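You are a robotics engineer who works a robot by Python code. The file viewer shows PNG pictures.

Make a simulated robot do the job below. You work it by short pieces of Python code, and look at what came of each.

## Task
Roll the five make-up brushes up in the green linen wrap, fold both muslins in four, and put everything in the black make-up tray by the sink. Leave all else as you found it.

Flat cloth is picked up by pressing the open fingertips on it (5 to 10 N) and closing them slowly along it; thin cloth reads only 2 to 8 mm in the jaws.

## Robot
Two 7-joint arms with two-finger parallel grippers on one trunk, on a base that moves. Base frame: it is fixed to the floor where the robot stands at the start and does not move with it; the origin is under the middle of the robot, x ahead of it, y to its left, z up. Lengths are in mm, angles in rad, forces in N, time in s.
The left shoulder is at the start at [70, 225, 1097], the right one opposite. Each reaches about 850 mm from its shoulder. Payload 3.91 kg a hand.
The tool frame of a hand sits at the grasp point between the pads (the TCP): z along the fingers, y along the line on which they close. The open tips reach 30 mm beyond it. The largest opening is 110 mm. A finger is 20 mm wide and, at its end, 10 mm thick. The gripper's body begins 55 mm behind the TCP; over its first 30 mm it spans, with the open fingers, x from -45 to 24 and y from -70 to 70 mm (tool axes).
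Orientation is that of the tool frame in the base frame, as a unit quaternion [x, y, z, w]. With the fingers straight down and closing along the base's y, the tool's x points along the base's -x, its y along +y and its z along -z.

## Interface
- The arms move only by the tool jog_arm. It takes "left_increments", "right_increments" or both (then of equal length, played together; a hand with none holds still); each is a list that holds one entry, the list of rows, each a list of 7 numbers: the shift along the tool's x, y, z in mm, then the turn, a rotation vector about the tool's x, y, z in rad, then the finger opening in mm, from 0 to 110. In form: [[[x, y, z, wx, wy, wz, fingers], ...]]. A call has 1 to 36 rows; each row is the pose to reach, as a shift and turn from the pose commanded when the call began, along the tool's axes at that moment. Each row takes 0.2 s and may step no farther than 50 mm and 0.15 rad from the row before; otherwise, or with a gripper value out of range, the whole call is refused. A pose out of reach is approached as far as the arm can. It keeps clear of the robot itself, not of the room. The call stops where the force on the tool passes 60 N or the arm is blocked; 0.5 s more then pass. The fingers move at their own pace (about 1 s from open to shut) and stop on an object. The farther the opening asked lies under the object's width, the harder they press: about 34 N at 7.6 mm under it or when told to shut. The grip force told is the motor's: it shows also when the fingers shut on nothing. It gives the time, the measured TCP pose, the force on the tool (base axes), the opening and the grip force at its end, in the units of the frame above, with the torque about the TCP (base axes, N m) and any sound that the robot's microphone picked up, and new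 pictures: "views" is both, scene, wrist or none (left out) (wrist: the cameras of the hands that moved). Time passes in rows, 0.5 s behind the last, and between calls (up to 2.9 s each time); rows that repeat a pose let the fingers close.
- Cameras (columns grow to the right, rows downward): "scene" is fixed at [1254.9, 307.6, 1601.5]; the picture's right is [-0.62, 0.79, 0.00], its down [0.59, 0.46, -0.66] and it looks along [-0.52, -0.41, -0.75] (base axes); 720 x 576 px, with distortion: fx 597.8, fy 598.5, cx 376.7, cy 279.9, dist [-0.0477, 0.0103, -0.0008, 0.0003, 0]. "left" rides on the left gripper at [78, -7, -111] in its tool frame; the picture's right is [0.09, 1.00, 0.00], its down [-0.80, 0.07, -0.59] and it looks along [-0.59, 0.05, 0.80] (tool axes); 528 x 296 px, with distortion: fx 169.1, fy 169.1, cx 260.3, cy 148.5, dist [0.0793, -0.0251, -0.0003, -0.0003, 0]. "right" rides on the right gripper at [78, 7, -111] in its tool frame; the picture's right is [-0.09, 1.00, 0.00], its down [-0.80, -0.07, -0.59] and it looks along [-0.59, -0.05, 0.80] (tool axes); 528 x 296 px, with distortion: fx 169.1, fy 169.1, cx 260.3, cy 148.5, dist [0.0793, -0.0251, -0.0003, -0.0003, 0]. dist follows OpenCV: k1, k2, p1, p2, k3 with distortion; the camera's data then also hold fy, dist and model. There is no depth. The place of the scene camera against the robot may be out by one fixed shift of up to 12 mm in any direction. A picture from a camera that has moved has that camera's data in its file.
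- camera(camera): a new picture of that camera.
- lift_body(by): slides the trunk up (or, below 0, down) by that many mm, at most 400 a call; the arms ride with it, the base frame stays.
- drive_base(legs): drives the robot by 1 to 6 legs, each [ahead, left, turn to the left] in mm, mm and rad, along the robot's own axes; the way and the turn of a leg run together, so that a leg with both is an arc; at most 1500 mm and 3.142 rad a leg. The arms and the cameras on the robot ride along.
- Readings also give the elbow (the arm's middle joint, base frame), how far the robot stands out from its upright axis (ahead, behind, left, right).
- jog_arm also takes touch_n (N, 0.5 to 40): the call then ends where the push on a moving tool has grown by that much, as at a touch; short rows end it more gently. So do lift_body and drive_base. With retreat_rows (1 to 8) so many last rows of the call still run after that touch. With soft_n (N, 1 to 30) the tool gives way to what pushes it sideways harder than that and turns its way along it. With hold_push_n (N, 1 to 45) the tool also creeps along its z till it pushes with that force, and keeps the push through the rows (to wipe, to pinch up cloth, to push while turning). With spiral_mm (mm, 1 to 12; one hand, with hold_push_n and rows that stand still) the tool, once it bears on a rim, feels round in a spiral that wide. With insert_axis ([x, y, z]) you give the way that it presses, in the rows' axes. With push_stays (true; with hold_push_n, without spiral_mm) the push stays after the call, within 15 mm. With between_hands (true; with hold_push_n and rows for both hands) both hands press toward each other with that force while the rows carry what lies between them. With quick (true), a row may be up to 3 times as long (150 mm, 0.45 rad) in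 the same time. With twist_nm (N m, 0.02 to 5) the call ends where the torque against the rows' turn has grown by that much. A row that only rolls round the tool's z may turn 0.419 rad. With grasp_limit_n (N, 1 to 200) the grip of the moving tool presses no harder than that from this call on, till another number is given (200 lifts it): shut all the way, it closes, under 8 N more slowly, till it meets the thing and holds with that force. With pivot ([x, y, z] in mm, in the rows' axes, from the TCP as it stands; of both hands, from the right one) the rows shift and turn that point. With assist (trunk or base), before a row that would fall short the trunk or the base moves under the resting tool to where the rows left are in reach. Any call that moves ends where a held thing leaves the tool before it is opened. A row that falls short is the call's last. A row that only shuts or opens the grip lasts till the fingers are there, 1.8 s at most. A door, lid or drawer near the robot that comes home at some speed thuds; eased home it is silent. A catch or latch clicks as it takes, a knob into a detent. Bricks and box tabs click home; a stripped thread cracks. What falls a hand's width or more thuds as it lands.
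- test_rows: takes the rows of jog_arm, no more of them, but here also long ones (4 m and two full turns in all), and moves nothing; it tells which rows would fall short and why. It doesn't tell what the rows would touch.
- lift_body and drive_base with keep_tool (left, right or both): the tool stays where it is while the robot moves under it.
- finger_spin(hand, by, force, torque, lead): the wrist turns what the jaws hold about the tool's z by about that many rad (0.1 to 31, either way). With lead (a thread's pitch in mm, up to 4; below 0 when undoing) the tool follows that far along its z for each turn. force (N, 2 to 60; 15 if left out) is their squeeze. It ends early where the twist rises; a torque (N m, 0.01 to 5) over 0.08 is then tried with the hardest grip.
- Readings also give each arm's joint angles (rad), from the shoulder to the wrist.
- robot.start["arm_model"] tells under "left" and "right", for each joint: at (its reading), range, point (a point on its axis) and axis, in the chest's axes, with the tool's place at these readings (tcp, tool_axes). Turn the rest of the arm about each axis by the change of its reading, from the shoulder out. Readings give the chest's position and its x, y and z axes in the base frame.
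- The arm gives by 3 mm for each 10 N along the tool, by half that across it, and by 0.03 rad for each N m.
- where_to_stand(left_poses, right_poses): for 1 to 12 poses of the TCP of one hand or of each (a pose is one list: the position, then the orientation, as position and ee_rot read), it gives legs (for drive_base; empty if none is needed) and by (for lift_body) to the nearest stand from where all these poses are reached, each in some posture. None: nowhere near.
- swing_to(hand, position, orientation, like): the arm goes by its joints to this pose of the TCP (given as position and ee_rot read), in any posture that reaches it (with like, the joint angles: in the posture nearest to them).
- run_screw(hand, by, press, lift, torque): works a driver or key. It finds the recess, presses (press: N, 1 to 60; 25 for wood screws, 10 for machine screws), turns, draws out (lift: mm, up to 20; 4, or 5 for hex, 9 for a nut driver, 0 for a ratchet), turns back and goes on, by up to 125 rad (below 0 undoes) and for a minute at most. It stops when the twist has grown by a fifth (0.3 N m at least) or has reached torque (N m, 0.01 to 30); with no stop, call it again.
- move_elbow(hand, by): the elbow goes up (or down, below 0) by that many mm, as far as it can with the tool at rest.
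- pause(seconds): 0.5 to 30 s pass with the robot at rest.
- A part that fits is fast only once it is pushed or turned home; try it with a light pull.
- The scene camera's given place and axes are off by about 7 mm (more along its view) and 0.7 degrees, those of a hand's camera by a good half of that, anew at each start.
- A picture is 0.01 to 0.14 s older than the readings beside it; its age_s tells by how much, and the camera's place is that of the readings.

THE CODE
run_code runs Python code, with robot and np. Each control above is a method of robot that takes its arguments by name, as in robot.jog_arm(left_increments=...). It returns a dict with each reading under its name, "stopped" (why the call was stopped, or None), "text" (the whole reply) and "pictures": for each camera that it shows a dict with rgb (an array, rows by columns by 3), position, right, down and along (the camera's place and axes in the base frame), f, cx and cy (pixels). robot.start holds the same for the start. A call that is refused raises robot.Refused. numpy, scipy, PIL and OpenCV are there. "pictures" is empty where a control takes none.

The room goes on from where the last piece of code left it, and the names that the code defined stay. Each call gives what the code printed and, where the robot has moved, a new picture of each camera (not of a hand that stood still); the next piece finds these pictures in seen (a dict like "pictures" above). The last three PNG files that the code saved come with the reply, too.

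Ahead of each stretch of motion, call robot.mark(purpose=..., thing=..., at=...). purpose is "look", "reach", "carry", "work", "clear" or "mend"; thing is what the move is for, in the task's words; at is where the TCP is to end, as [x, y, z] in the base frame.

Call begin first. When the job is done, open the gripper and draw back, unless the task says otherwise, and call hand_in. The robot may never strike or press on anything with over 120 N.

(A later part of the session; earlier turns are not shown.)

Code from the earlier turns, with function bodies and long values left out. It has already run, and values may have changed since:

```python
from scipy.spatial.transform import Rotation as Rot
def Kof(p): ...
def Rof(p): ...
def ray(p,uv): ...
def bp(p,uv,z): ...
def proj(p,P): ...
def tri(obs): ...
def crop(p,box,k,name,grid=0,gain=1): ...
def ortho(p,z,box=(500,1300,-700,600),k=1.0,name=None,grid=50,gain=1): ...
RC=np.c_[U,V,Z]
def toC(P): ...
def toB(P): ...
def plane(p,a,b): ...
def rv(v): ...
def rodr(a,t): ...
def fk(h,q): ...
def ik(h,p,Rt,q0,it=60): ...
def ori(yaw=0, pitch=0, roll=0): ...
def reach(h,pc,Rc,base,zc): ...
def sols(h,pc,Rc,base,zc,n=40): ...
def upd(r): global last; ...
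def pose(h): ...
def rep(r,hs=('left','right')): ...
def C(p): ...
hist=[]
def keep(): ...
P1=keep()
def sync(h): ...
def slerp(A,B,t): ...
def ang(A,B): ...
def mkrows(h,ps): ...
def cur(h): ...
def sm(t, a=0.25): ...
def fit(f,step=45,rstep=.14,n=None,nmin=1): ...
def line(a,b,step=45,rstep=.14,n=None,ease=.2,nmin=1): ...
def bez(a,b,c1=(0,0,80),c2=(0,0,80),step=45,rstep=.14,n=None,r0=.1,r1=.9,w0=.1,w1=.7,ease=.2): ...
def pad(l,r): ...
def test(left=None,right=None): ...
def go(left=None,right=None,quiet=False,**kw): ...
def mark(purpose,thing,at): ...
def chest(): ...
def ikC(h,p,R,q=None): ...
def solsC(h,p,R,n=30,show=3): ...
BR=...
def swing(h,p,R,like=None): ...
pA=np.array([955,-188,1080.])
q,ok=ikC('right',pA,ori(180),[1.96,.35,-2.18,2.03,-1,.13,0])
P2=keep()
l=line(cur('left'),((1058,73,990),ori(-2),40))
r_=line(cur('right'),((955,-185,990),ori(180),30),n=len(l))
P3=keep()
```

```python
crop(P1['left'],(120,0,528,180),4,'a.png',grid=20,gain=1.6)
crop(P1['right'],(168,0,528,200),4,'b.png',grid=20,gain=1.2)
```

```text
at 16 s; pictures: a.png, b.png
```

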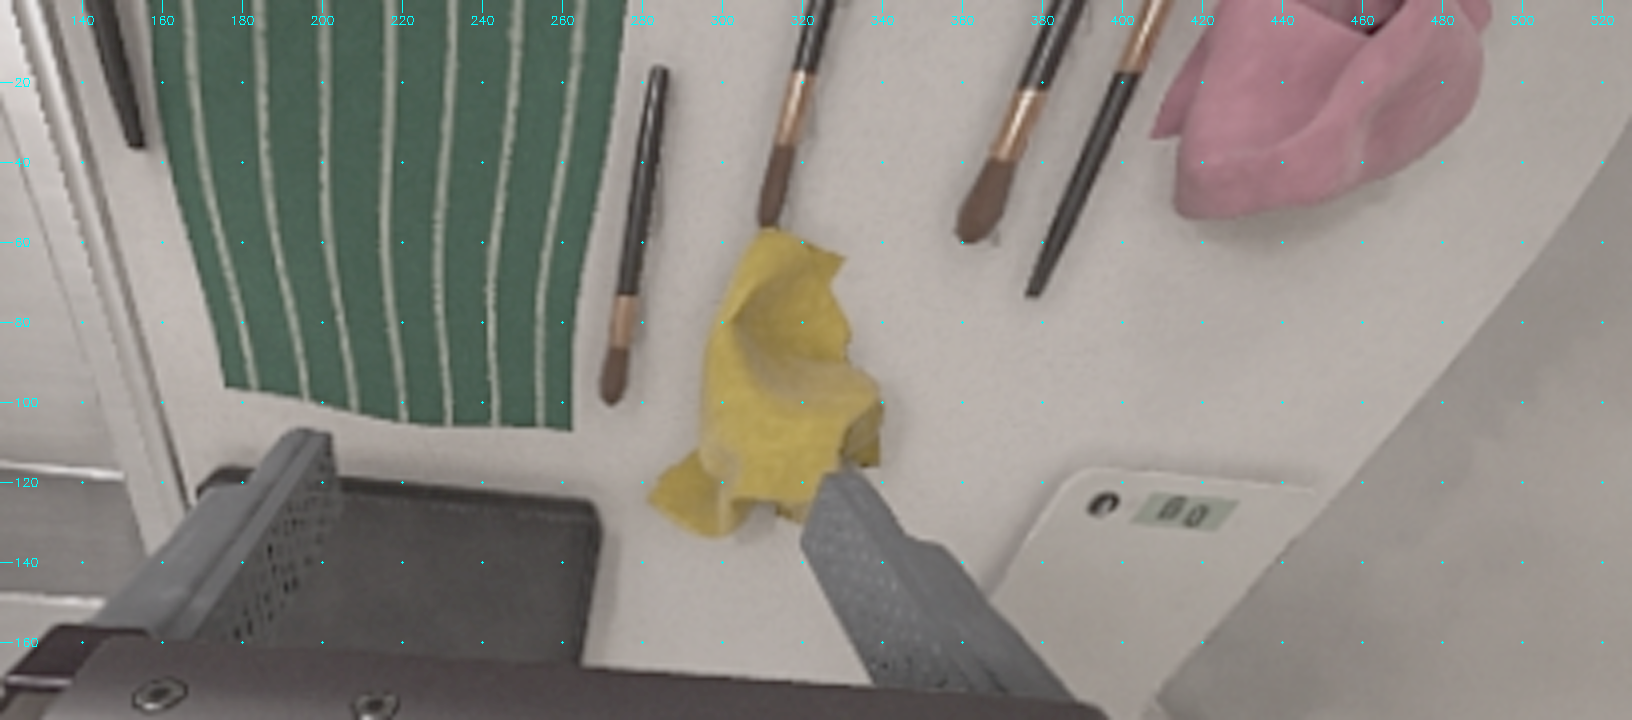

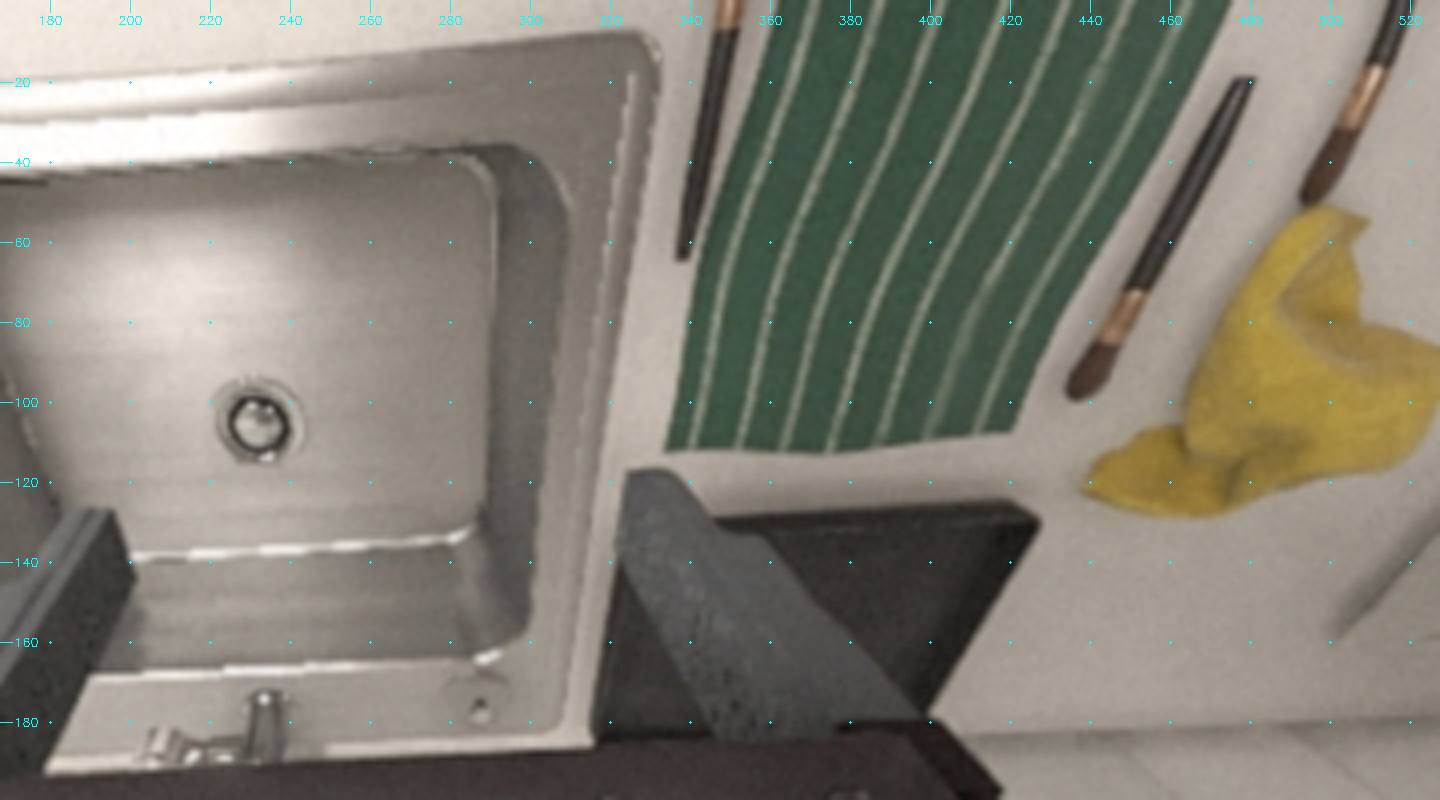

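```python
from scipy.optimize import least_squares
def adj(p,c):
    q=dict(p);R=Rof(p); q['position']=np.array(p['position'])+c[:3]@R
    R2=rv(c[3:]).T@R; q['right'],q['down'],q['along']=R2; return q
OBS=[('scene',P1['scene'],dict(NR=(237.7,235.5),NL=(318.9,315.1),FL=(144.3,427.7),FR=(75.3,323.5),A=(144.3,273.5),B=(273.5,354.5),C=(362.9,342.9),D=(419.3,392.3),E=(334.3,517.8),Y1=(284.3,447.8),K1=(420.3,453.3))),
('left',P3['left'],dict(FR=(87.8,159.8),B=(271.5,13.8),E=(463,117),Y1=(369.5,101.5))),
('right',P3['right'],dict(NL=(85.5,167),NR=(245.8,160),A=(248.8,14.3),B=(10.3,106.5),C=(30.5,178.5))),
('right',P2['right'],dict(NL=(126,131.8),NR=(247.8,128),A=(251.5,15.3),B=(79,79.5),C=(81.5,141),D=(23.8,145))),
('left',P1['left'],dict(FR=(175.8,96.3),FL=(262.8,107.3),A=(153.8,36.3),B=(284.5,16.3),E=(377.5,73.3),Y1=(331,64),K1=(407,34.3))),
('right',P1['right'],dict(FR=(333.8,112.3),FL=(420.8,107.3),A=(338,64.5),B=(479,19),Y1=(510,55)))]
def toolcam(h,p):
    pp,R=pose(h);q=dict(p);q['position']=R.T@(p['position']-pp)
    for k in('right','down','along'):q[k]=R.T@p[k]
    return q
TC={h:toolcam(h,P3[h]) for h in('left','right')}
print({h:TC[h]['position'] for h in TC})
FO=[('left',(1,-20),(241.3,110.5)),('left',(1,20),(288.3,114.8)),('left',(1,-55),(202,107.5)),('left',(-1,-55),(204,124.5)),('left',(1,55),(325.3,118.3)),('left',(-1,55),(319.8,134.5)),
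('right',(1,-15),(240.5,123.5)),('right',(1,15),(277.5,120.5)),('right',(1,-55),(196.5,126.8)),('right',(-1,-55),(201.8,143.8)),('right',(1,55),(324,117.3)),('right',(-1,55),(321.5,135.8))]
names=list(OBS[0][2]);X0=np.array([bp(P1['scene'],OBS[0][2][n],912)[0] for n in names])
ci={'scene':0,'left':1,'right':2}
def res(x):
    c=x[:18].reshape(3,6);hw=x[18];X=dict(zip(names,x[19:].reshape(-1,3)));o=[]
    for h,p,d in OBS:
        q=adj(p,c[ci[h]])
        for n,uv in d.items(): o+=list((proj(q,X[n])[0]-uv)/.6)
    for h,(sx,y),uv in FO: o+=list((proj(adj(TC[h],c[ci[h]]),(sx*hw,y,30))[0]-uv)/.7)
    o+=list(c[0,:3]/7)+list(c[0,3:]/.01)+list(c[1:,:3].ravel()/4)+list(c[1:,3:].ravel()/.007)
    zs=np.array([X[n][2] for n in('NR','NL','FL','FR')]);o+=list((zs-zs.mean())/.7)
    return np.array(o)
sol=least_squares(res,np.r_[np.zeros(18),10,X0.ravel()],x_scale='jac')
CAL={h:sol.x[:18].reshape(3,6)[i] for h,i in ci.items()}
for h in CAL: print(h,CAL[h][:3],np.degrees(CAL[h][3:]))
print(sol.x[18],np.sqrt(np.mean(sol.fun**2)));print(sol.fun.round(1))
for n,X in zip(names,sol.x[19:].reshape(-1,3)):print(n,X.round(1))
```

```text
{'left': array([  77.38,   -6.77, -111.14]), 'right': array([  77.3 ,    6.65, -111.55])}
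scene [-9.56 48.27 30.06] [2.58 0.14 0.67]
left [-8.32  6.9   0.64] [ 1.16  1.7  -0.19]
right [-0.74 -5.54  9.54] [ 0.39  0.36 -0.09]
8.91370006759408 3.107004828520121
[  1.1  -0.2   1.2  -2.1  -0.5   0.2  -2.4   1.2  -1.1   1.    2.7  -2.4   1.4  -1.7   1.   -1.3   7.5  -2.6   4.   -0.5 -14.4   8.2  -1.2  -3.2   2.2  -0.6
  -1.2   2.5  -1.4   0.3  -0.5  -1.5   0.3  -1.2  -0.5  -0.    0.    0.9  -0.8  -1.3  -0.1  -0.7   0.1  -0.   -0.8   1.8  -0.6   2.2   0.6  -1.3  -0.2  -2.3
  -0.2   1.1  -1.4   0.8  -1.6   1.2  -3.2   6.4  -5.1   6.6  -4.1   5.1  10.2 -15.7   3.4   0.    1.4  -1.5  -1.4   0.4  -4.1   0.4   2.3  -0.7   3.2   0.3
  -1.7   0.1   2.   -1.2   1.7   0.5  -1.4  -0.3  -2.1   0.1   2.    0.5  -1.1   0.9  -1.    0.6   0.    0.5   1.3  -0.3   0.7  -0.6  -1.4   6.9   4.3   4.5
   0.3   1.2  -2.1   1.7   0.2  -0.2  -1.4   2.4   2.9   4.2  -0.5   1.    0.9  -0.2   0.7  -0.3  -0.4   0.1]
NR [ 881.1 -159.3  907.3]
NL [889.9  59.1 906.6]
FL [1161.8   54.9  906.5]
FR [1156.6 -162.8  906.8]
A [1036.2 -183.1  908.7]
B [978.5  75.2 910.9]
C [879.7 141.1 910.3]
D [881.1 248.1 910.7]
E [1061.1  303.3  921.2]
Y1 [1050.4  195.8  910.4]
K1 [964.6 315.1 940.1]
at 16 s; pictures: none, as the robot has not moved
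```

```python
for o_ in OBS: o_[2].pop('K1',None)
names=list(OBS[0][2]);X0=np.array([bp(P1['scene'],OBS[0][2][n],912)[0] for n in names])
sol=least_squares(res,np.r_[np.zeros(18),10,X0.ravel()],x_scale='jac',loss='soft_l1',f_scale=1.5)
CAL={h:sol.x[:18].reshape(3,6)[i] for h,i in ci.items()}
for h in CAL: print(h,CAL[h][:3],np.degrees(CAL[h][3:]))
print(sol.x[18],np.sqrt(np.mean(sol.fun**2)));print(sol.fun.round(1))
for n,X in zip(names,sol.x[19:].reshape(-1,3)):print(n,X.round(1))
```

```text
scene [-9.    8.61  2.4 ] [0.11 0.51 0.81]
left [-3.36  2.95  2.3 ] [-0.02  0.05  0.08]
right [ 0.24 -6.36  7.4 ] [-0.05  0.05 -0.12]
9.02467445497918 0.6340830770329715
[ 0.2 -0.7  0.2 -0.5  0.5  0.   0.1  0.3  0.   0.2 -0.2 -0.3 -0.1  0.3 -0.2  0.2 -0.4 -0.  -0.2  0.4 -0.5 -0.3 -0.1 -0.7 -0.  -0.5 -0.9  0.1 -0.  -0.4 -0.2
 -0.7 -0.  -0.4  0.  -0.6 -0.1  0.3 -0.2  0.   0.   0.1  0.1  0.4 -0.6  0.2  0.3 -0.   0.   0.3  0.3  0.3  0.1  0.1 -0.2 -0.1  0.7  0.2  0.6  0.5  0.4 -0.2
  0.4  0.6 -0.5  0.6  0.2 -0.1 -0.7  0.2  1.4 -0.6  1.7  0.9 -1.9 -0.1  0.1 -0.   0.6  1.8  0.2 -1.  -0.6  0.2  2.   0.4 -1.7  0.8  0.   0.3  1.1  0.1 -0.1
 -0.3 -0.6 -0.8 -1.3  1.2  0.3  0.2  0.9  1.4 -0.8  0.7  0.6  0.1 -1.6  1.9 -0.   0.1  0.2 -0.1  0.1 -0.3  0.  -0.1  0.2 -0.2]
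NR [ 880.3 -158.4  908.8]
NL [888.9  61.7 908.8]
FL [1166.7   50.3  908.9]
FR [1159.  -169.3  908.7]
A [1036.9 -183.7  912.9]
B [980.7  74.9 913.4]
C [878.3 144.9 913.1]
D [878.1 253.9 913.9]
E [1065.3  301.9  914.8]
Y1 [1053.4  193.3  909.4]
at 16 s; pictures: none, as the robot has not moved
```

```python
def cal(d): return {k:adj(v,CAL[k]) for k,v in d.items()}
def keep():
    d=cal({k:C(v) for k,v in seen.items()}); hist.append(d); return d
def shot(c): return adj(C(robot.camera(camera=c)['pictures'][c]),CAL[c])
P1,P2,P3=cal(P1),cal(P2),cal(P3)
Sc=P1['scene']
for k,v in BR.items():
    e=bp(Sc,v,913.5);print(k,e.round(1).tolist(),e.mean(0).round(1),np.degrees(np.arctan2(*(e[1]-e[0])[1::-1])).round(1))
a=ortho(Sc,913.5,box=(850,1190,-230,340),k=3,name='a.png',grid=20)
a=ortho(P3['left'],913.5,box=(950,1190,-30,340),k=3,name='b.png',grid=20,gain=1.5)
a=ortho(P3['right'],913.5,box=(850,1060,-260,100),k=3,name='c.png',grid=20,gain=1.3)
```

```text
A [[1035.6, -183.7, 913.5], [874.6, -181.1, 913.5]] [ 955.1 -182.4  913.5] 179.1
B [[981.2, 77.0, 913.5], [1142.9, 67.4, 913.5]] [1062.1   72.2  913.5] -3.4
C [[877.7, 145.6, 913.5], [1039.3, 139.5, 913.5]] [958.5 142.6 913.5] -2.1
D [[877.3, 254.5, 913.5], [1039.8, 249.0, 913.5]] [958.5 251.7 913.5] -2.0
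E [[1065.7, 301.2, 913.5], [902.6, 292.1, 913.5]] [984.2 296.7 913.5] -176.8
at 16 s; pictures: a.png, b.png, c.png
```

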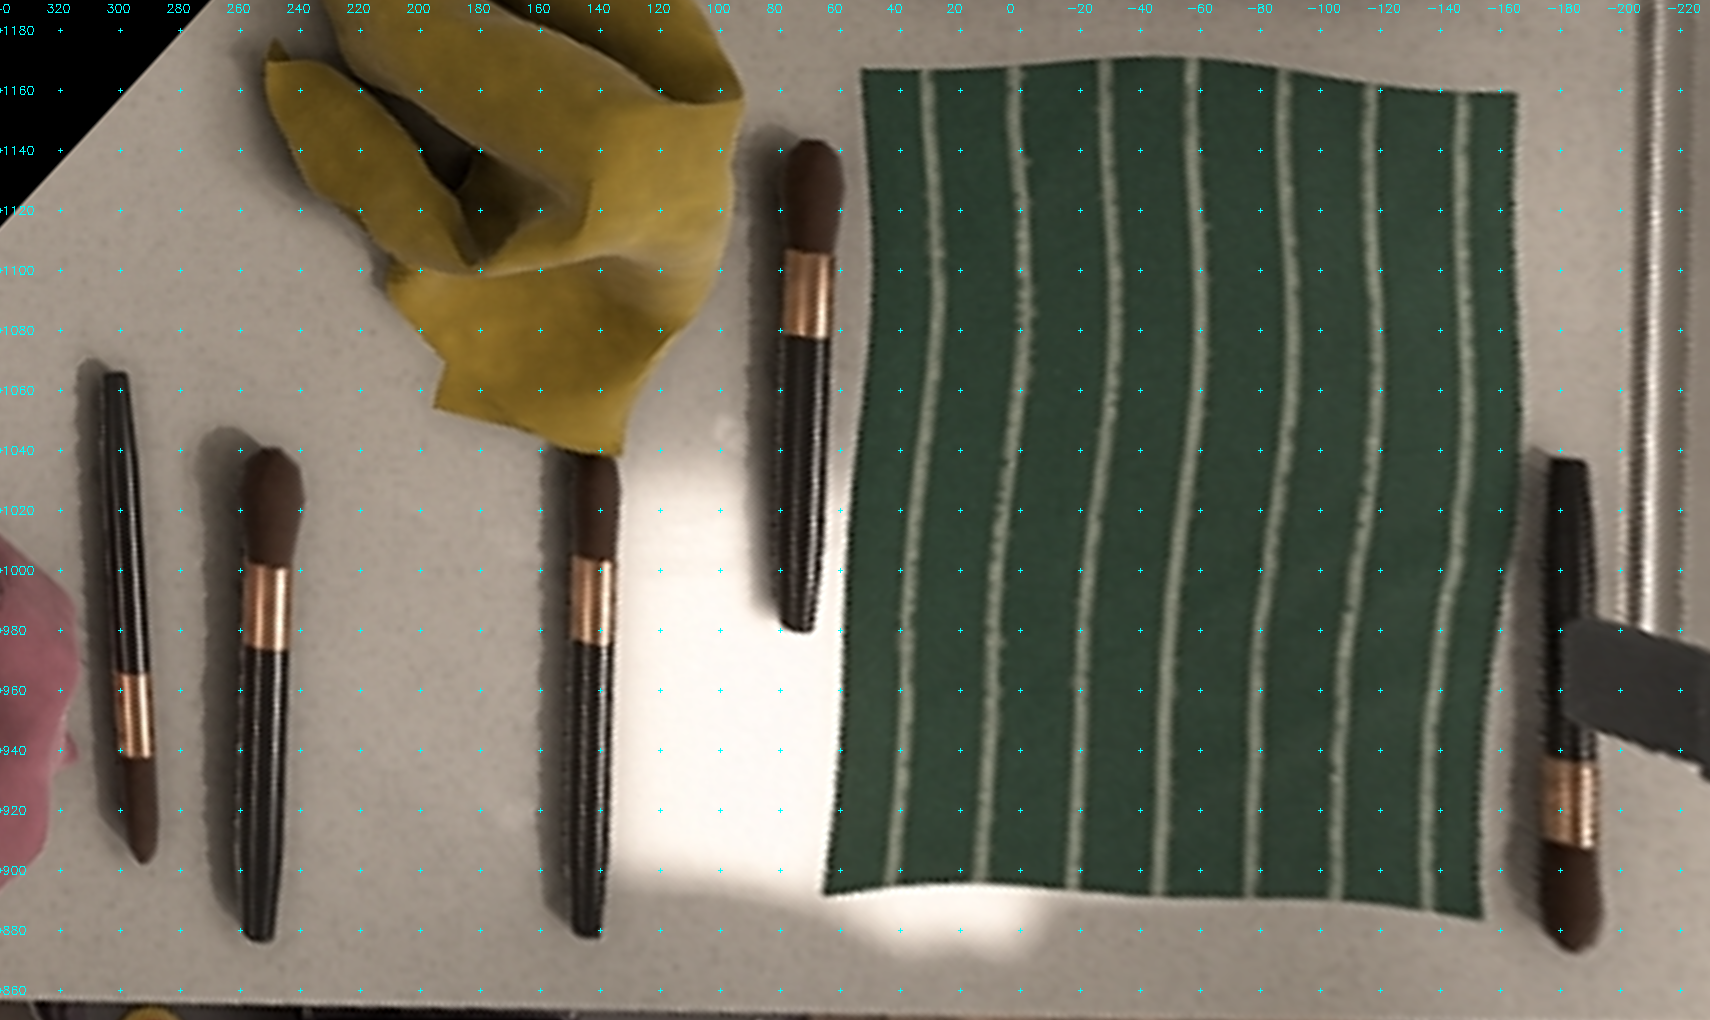

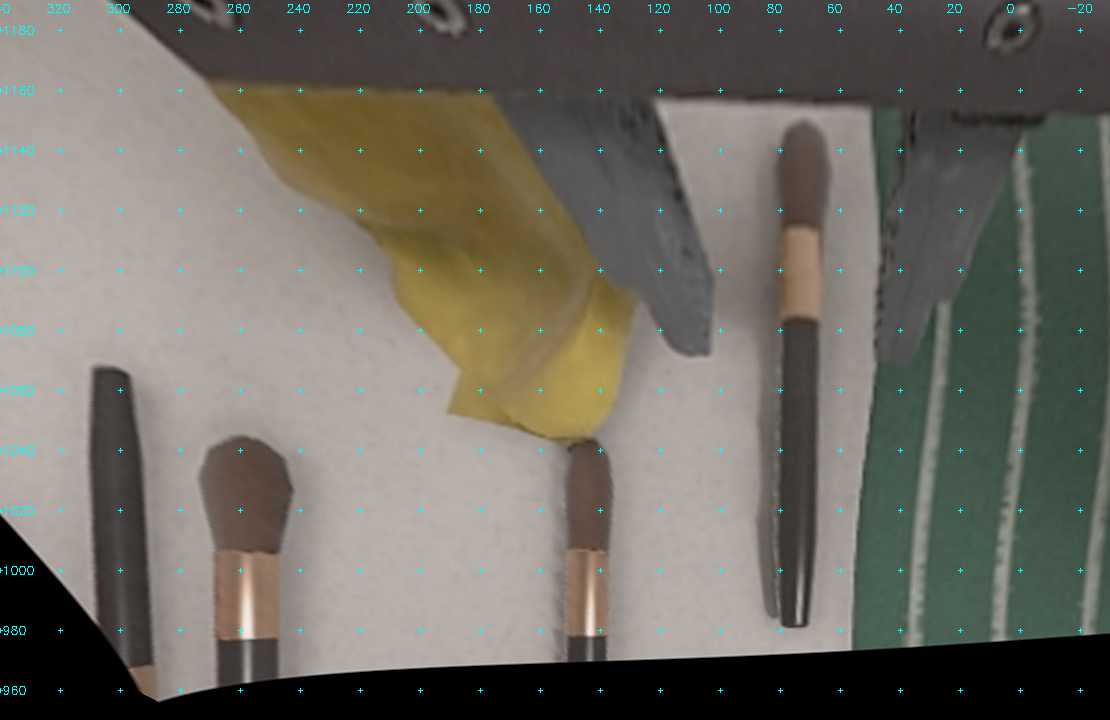

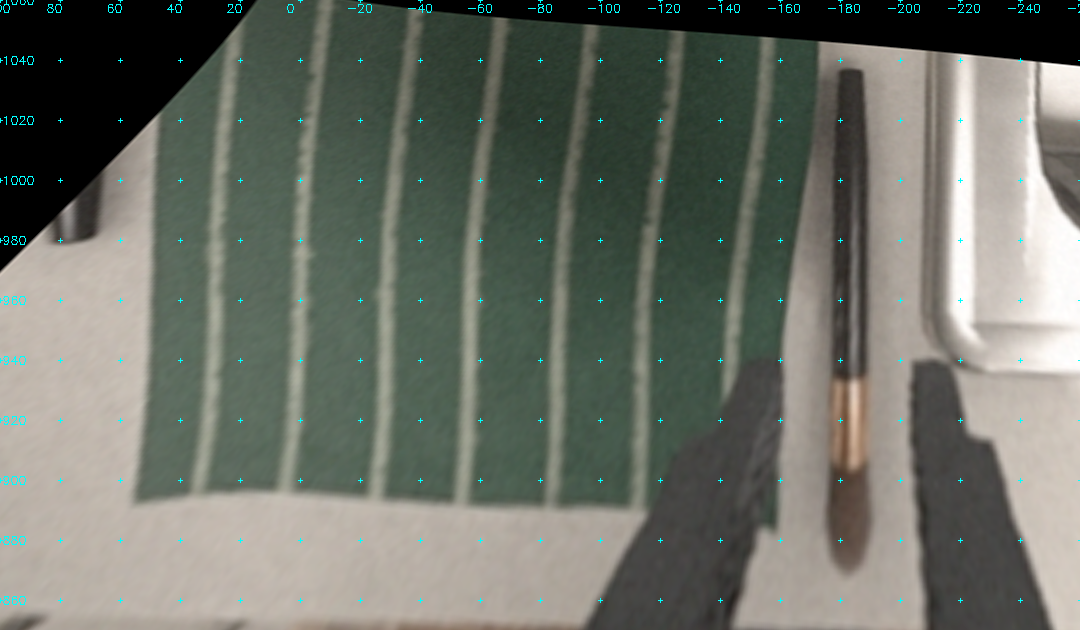

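```python
def grip(h,w,n=1):
    p,R,_=cur(h); return [(p,R,w)]*n
mark('reach','make-up brushes',(1065,73.5,940))
l=line(cur('left'),((1065,73.5,940),ori(-1.3),32),step=16);r_=line(cur('right'),((954,-183,940),ori(180),26),n=len(l))
r=go(l,r_)
r=go(grip('left',0),grip('right',0),grasp_limit_n=15)
```

```text
t 17.1 stopped None
  left [1064.8   72.9  941.3] z [-0. -0. -1.] x [-1.    0.03  0.  ] F [0.3 1.1 5.3] w 33.1 gf 0.0 q [ 1.86  0.63 -2.13  1.72 -1.15  0.17  2.6 ]
  right [ 954.7 -183.6  942.9] z [ 0.01 -0.01 -1.  ] x [ 1.   -0.    0.01] F [ 1.3 -1.8  7.4] w 27.2 gf 0.4 q [ 1.95  0.36 -2.14  2.05 -1.04  0.12  0.05]
t 18.9 stopped None
  left [1065.5   73.   941.3] z [-0. -0. -1.] x [-1.    0.02  0.  ] F [-0.9 -0.7  4.8] w 15.3 gf 13.0 q [ 1.86  0.63 -2.13  1.72 -1.15  0.17  2.61]
  right [ 954.1 -183.5  940.5] z [ 0. -0. -1.] x [ 1. -0.  0.] F [ 0.5 -0.8  1.1] w 14.0 gf 12.7 q [ 1.94  0.36 -2.15  2.05 -1.03  0.11  0.04]
at 19 s; pictures: scene, right, left
```

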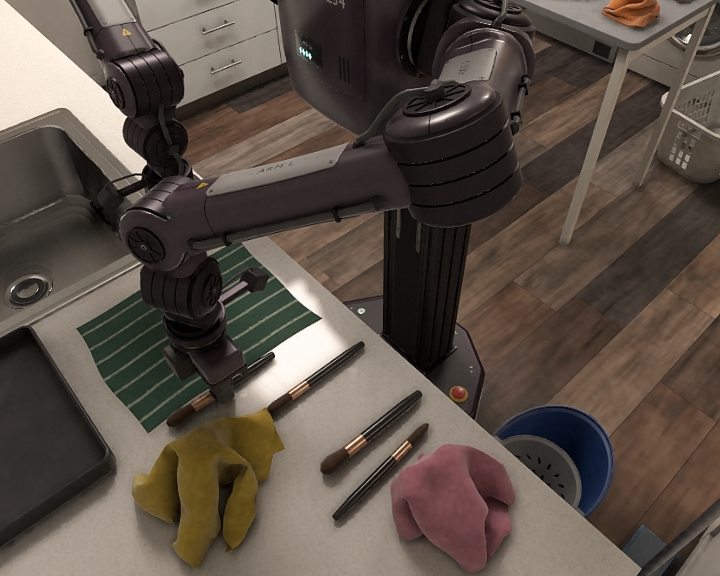

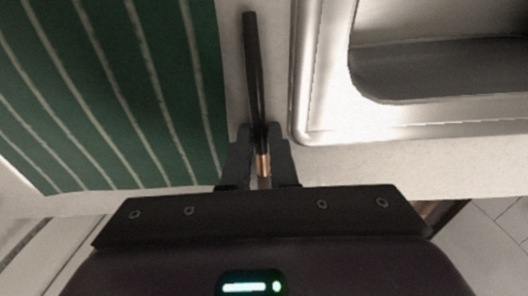

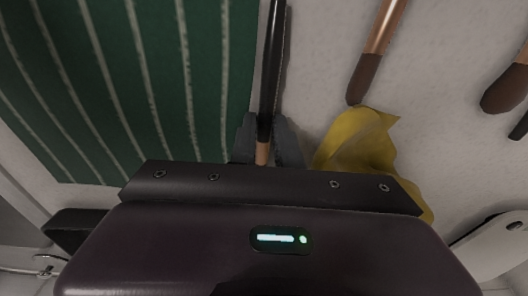

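```python
P4=keep()
crop(P4['left'],(180,40,340,180),7,'a.png',gain=2)
a=ortho(P4['left'],909,box=(970,1190,-200,140),k=3,name='b.png',grid=20,gain=1.5)
crop(P4['right'],(180,60,340,200),7,'c.png',gain=1.6)
```

```text
at 19 s; pictures: a.png, b.png, c.png
```

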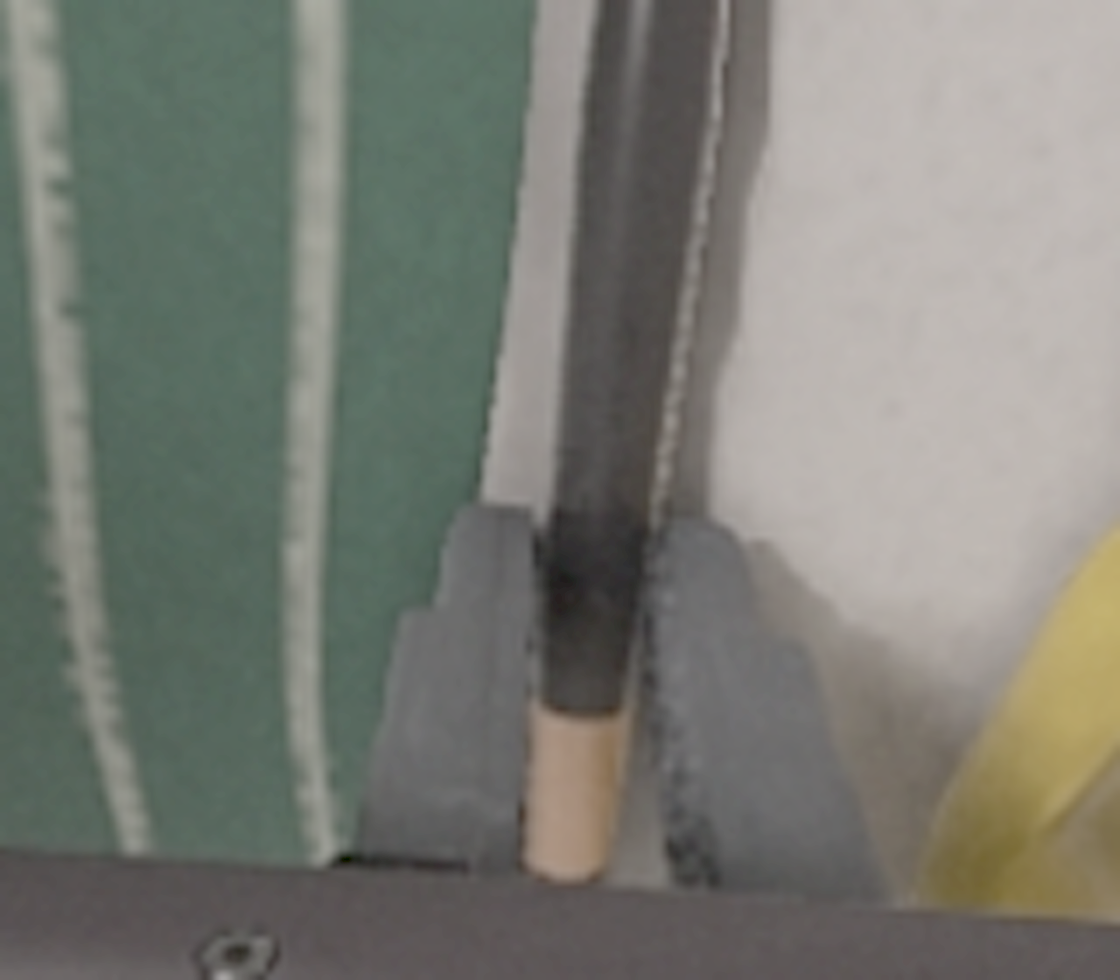

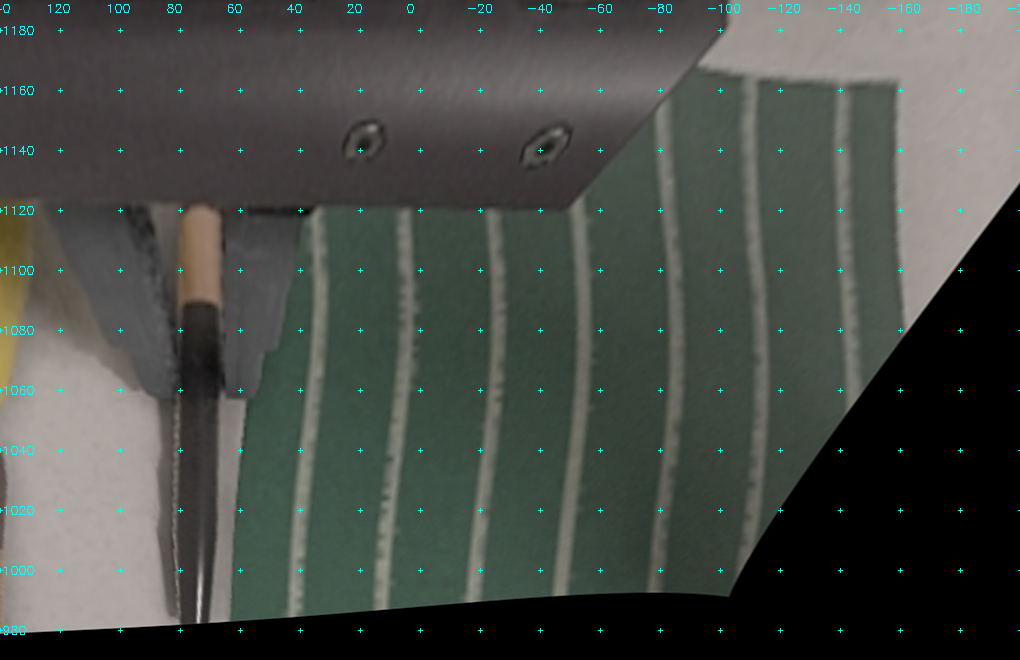

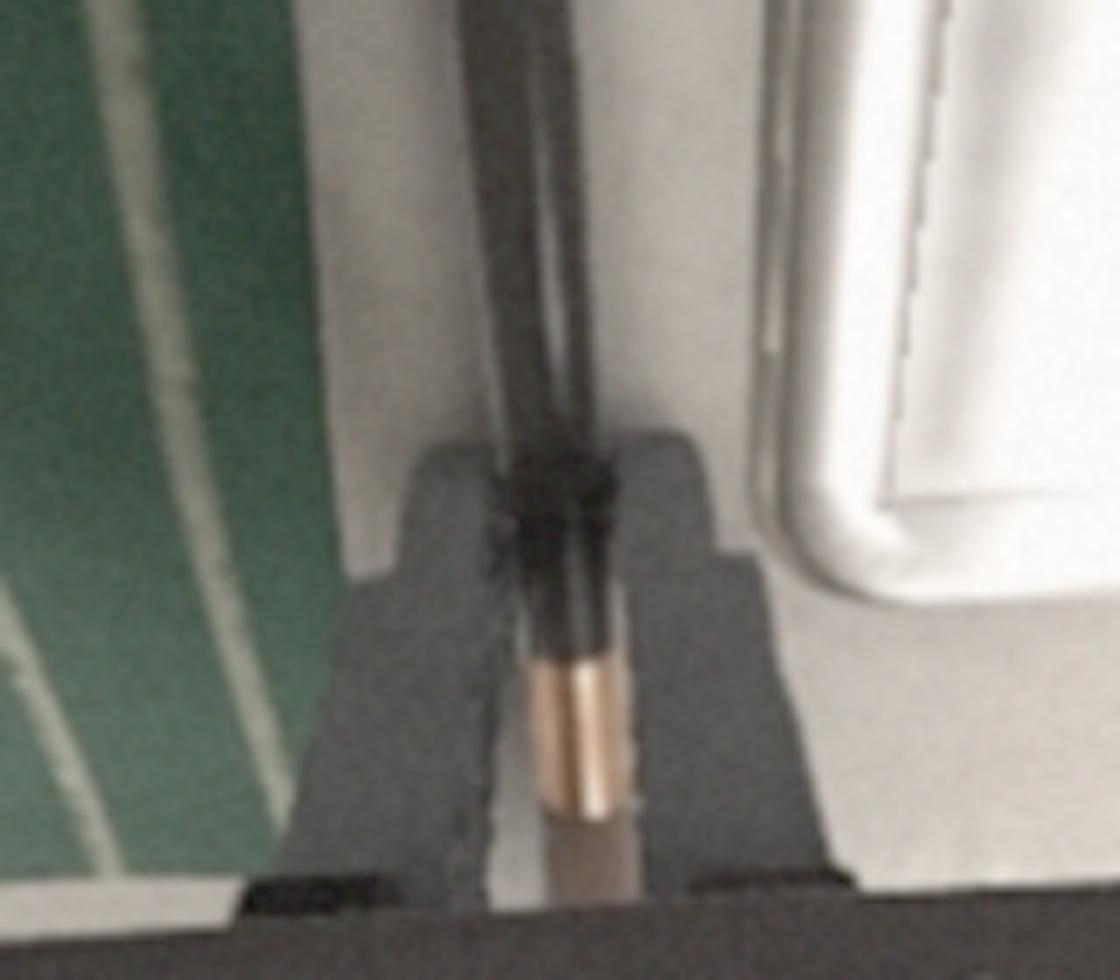

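```python
mark('carry','make-up brush',(982,-49,945))
l=bez(cur('left'),((982,-49,945),ori(-90),0),c1=(0,0,60),c2=(0,0,55))
r_=bez(cur('right'),((998,-215,1000),ori(90),0),c1=(0,0,40),c2=(0,0,0.1),n=len(l),r0=.15,r1=1)
r=go(l,r_)
r=go(grip('left',24))
```

```text
t 22.4 stopped None
  left [981.5 -49.8 945.1] z [-0. -0. -1.] x [ 0.  1. -0.] F [-0.3  0.9  1.1] w 15.3 gf 12.8 q [ 1.95  0.33 -2.15  1.95 -1.02  0.17  1.56]
  right [ 998.1 -215.4 1000.5] z [-0.   -0.01 -1.  ] x [-0.   -1.    0.01] F [-0.1  1.1  0.3] w 14.0 gf 12.5 q [ 1.95  0.52 -1.98  1.97 -1.25  0.22  1.42]
t 23.8 stopped None
  left [981.7 -48.5 945. ] z [-0. -0. -1.] x [ 0.  1. -0.] F [-1.   0.4  0.6] w 24.4 gf 0.2 q [ 1.95  0.34 -2.15  1.95 -1.02  0.17  1.56]
at 24 s; pictures: scene, right, left
```

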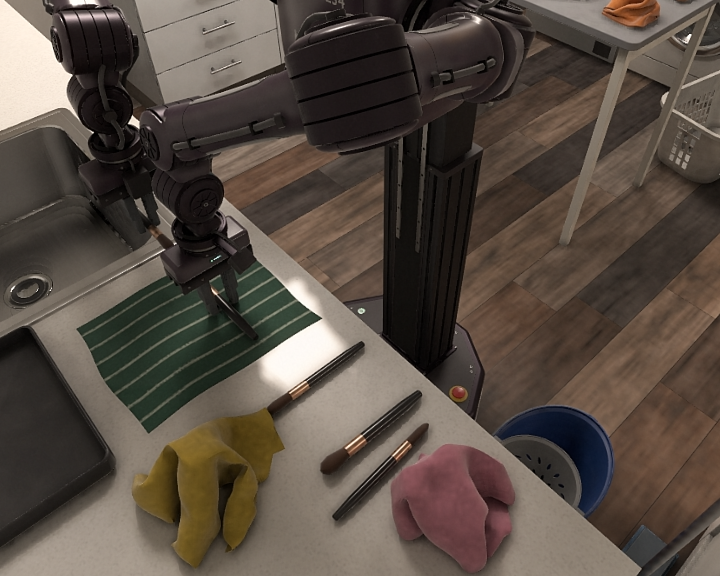

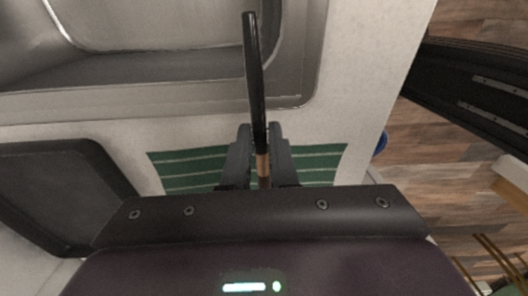

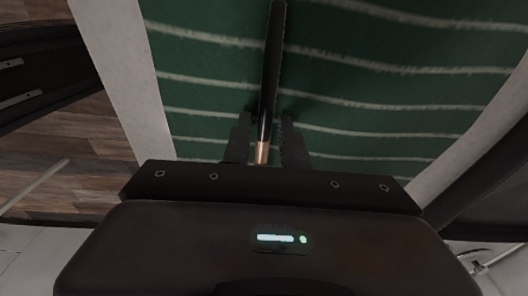

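```python
mark('carry','make-up brush',(998,-49,975))
l=bez(cur('left'),((961,253,941),ori(-1.5),32),c1=(0,0,90),c2=(0,0,110),r1=.8)
n=len(l)
r_=[cur('right')]*5+line(cur('right'),((998,-49,975),ori(90),0),n=n-5)
r=go(l,r_)
r=go(grip('left',0))
```

```text
t 28.6 stopped None
  left [961.2 253.5 940.4] z [-0. -0. -1.] x [-1.    0.02  0.  ] F [-1.1  1.1  0.3] w 30.4 gf 0.1 q [ 2.04  1.34 -2.28  2.01 -1.3  -0.01  2.18]
  right [998.4 -49.6 974.3] z [ 0. -0. -1.] x [-0. -1.  0.] F [-0.1 -1.  -0.5] w 14.0 gf 12.4 q [ 1.82  0.   -1.91  1.59 -1.23  0.24  1.58]
t 30.1 stopped None
  left [961.3 253.3 941.1] z [-0. -0. -1.] x [-1.    0.03  0.  ] F [-0.7  0.9  0.6] w 17.3 gf 12.4 q [ 2.04  1.34 -2.27  2.01 -1.3  -0.01  2.18]
at 30 s; pictures: scene, right, left
```

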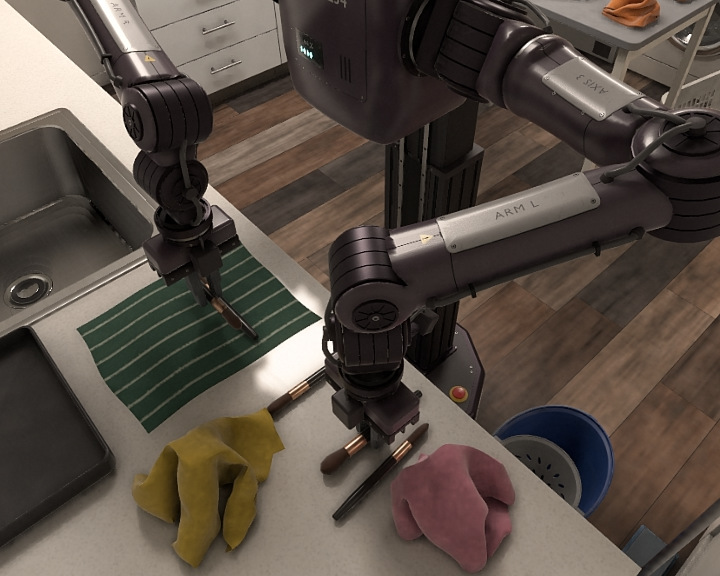

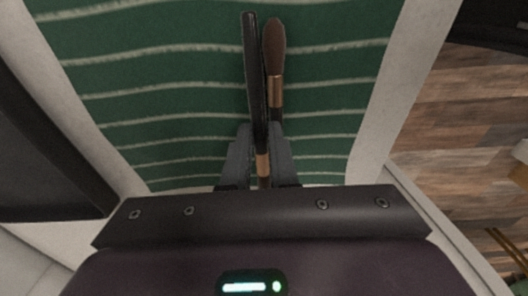

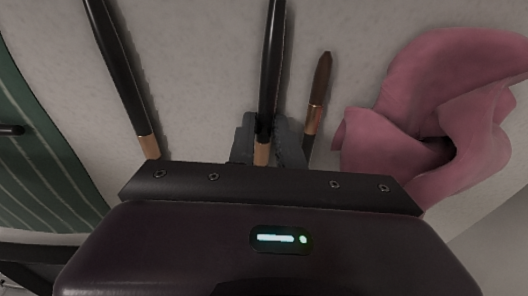

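```python
P5=keep()
a=ortho(P5['right'],919,box=(870,1100,-180,100),k=4,name='a.png',grid=20,gain=1.5)
a=ortho(P5['scene'],917,box=(870,1100,-180,100),k=4,name='b.png',grid=20,gain=1.5)
crop(P5['left'],(320,0,528,230),5,'c.png',grid=20,gain=1.6)
```

```text
at 30 s; pictures: a.png, b.png, c.png
```

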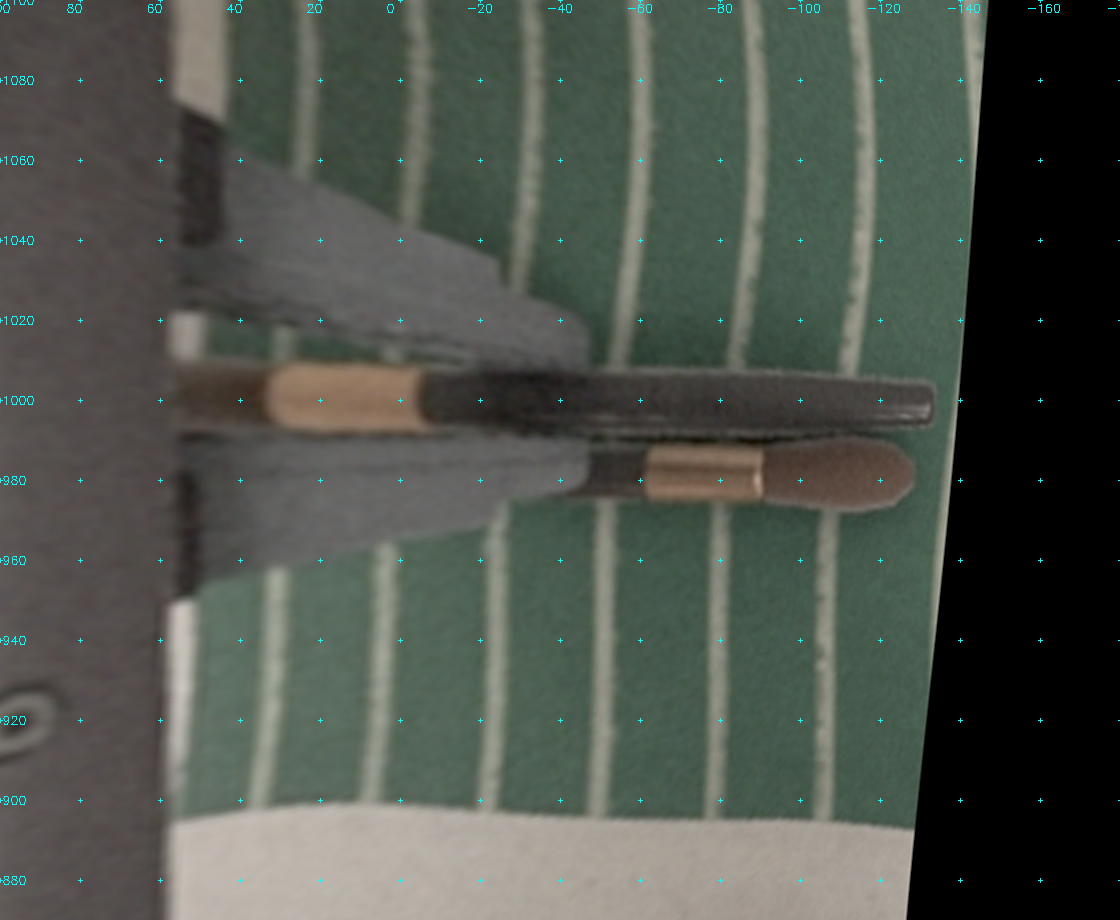

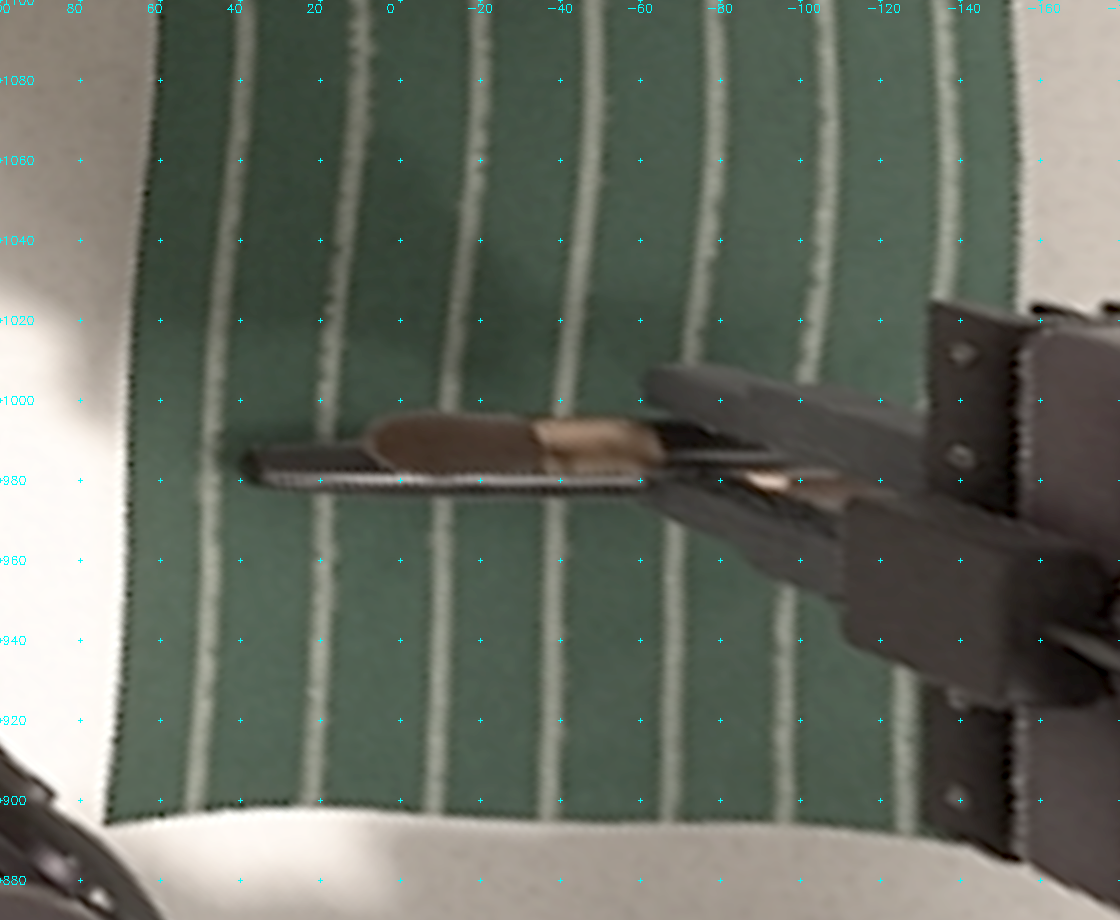

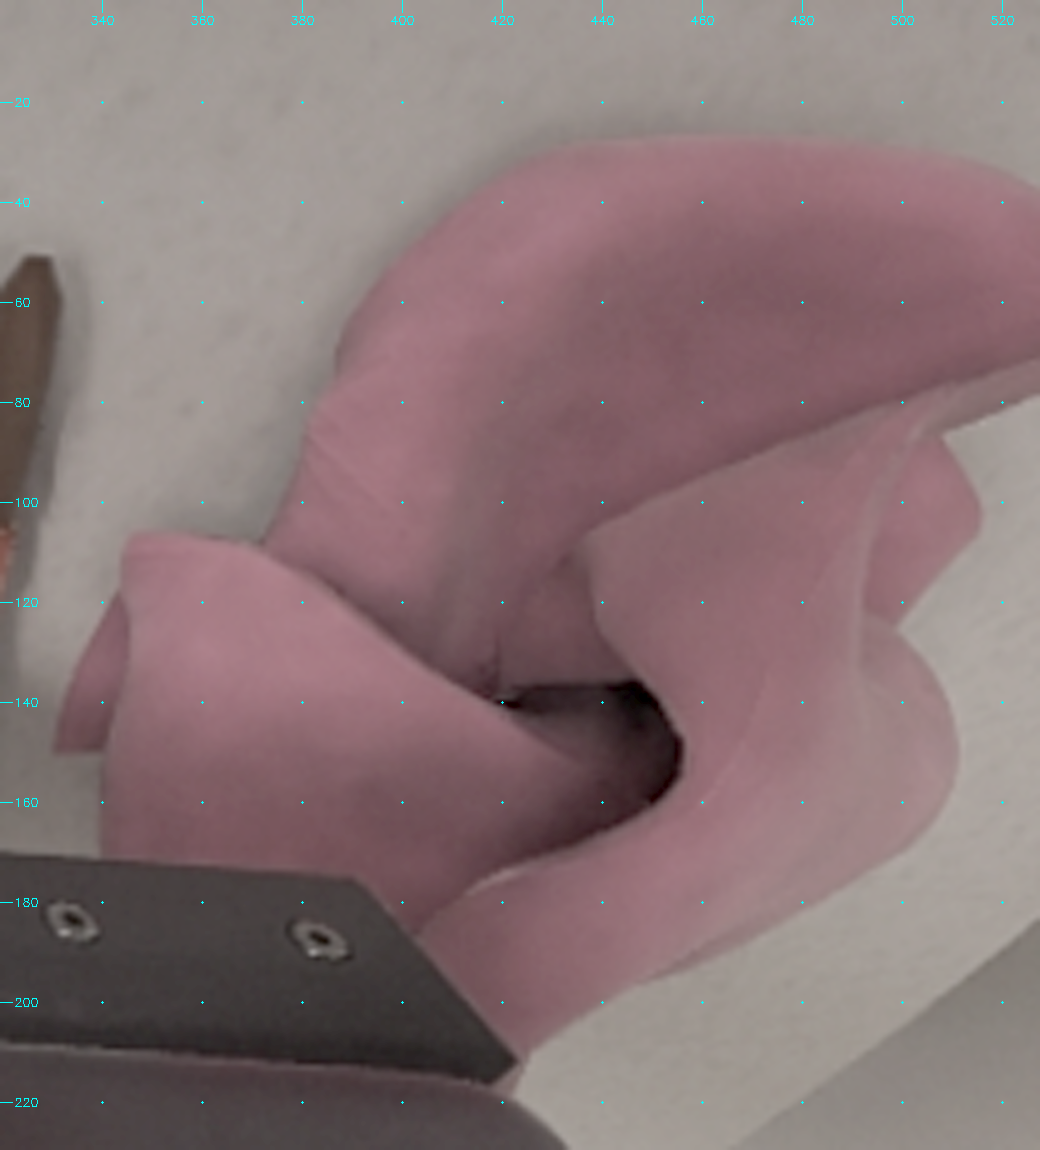

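```python
mark('carry','make-up brush',(997.5,-47,958))
r=go(right=line(cur('right'),((997.5,-47,958),ori(90),0),step=10))
r=go(right=grip('right',24))
mark('carry','make-up brush',(1015,-47,975))
r_=bez(cur('right'),((985,-230,1030),ori(90),40),c1=(0,0,60),c2=(0,20,0))
l=bez(cur('left'),((1015,-47,975),ori(-90),0),c1=(0,0,90),c2=(0,0,50),r0=.15)
r=go(l,r_)
```

```text
t 30.9 stopped None
  right [998.  -47.5 957.9] z [ 0. -0. -1.] x [-0. -1.  0.] F [ 1.2 -0.9 -0.3] w 14.0 gf 12.9 q [ 1.79 -0.01 -1.93  1.57 -1.21  0.21  1.58]
t 31.7 stopped None
  right [997.8 -48.  958.2] z [ 0. -0. -1.] x [-0. -1.  0.] F [ 1.3 -0.8  0. ] w 24.1 gf 0.1 q [ 1.79 -0.01 -1.93  1.57 -1.21  0.22  1.58]
t 36.2 stopped None
  left [1015.2  -46.6  974.8] z [ 0. -0. -1.] x [-0.  1. -0.] F [-1.1 -0.3  0.5] w 17.3 gf 12.6 q [ 1.93  0.37 -2.05  1.85 -1.14  0.22  1.44]
  right [ 985.4 -230.1 1030.7] z [ 0. -0. -1.] x [-0. -1.  0.] F [ 0.2 -0.6 -0.1] w 39.1 gf 0.1 q [ 2.07  0.58 -2.    2.06 -1.25  0.29  1.43]
at 36 s; pictures: scene, right, left
```

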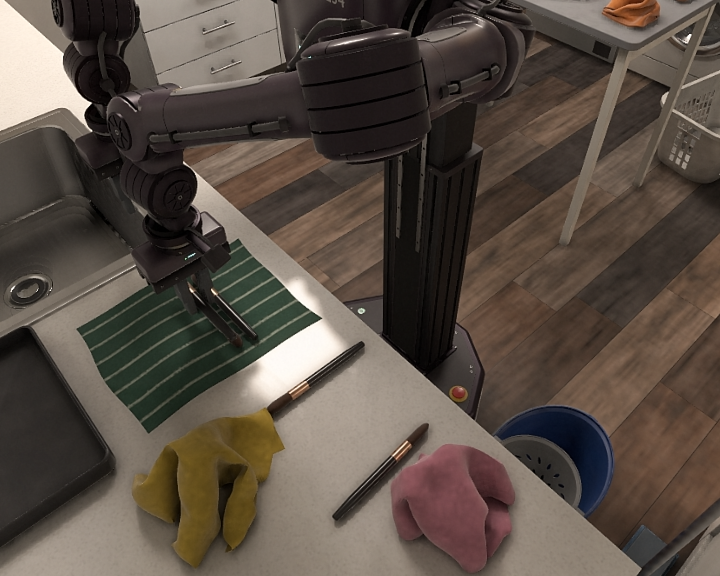

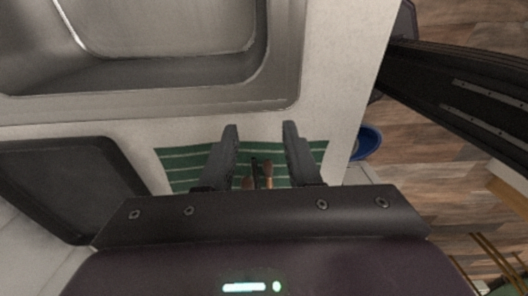

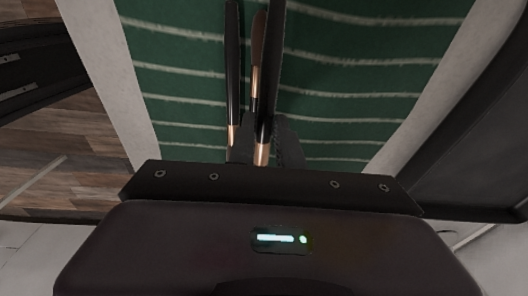

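```python
P6=keep()
a=ortho(P6['left'],919,box=(930,1070,-160,80),k=5,name='a.png',grid=10,gain=1.8)
a=ortho(P6['right'],919,box=(930,1070,-160,80),k=5,name='b.png',grid=10,gain=1.5)
```

```text
at 36 s; pictures: a.png, b.png
```

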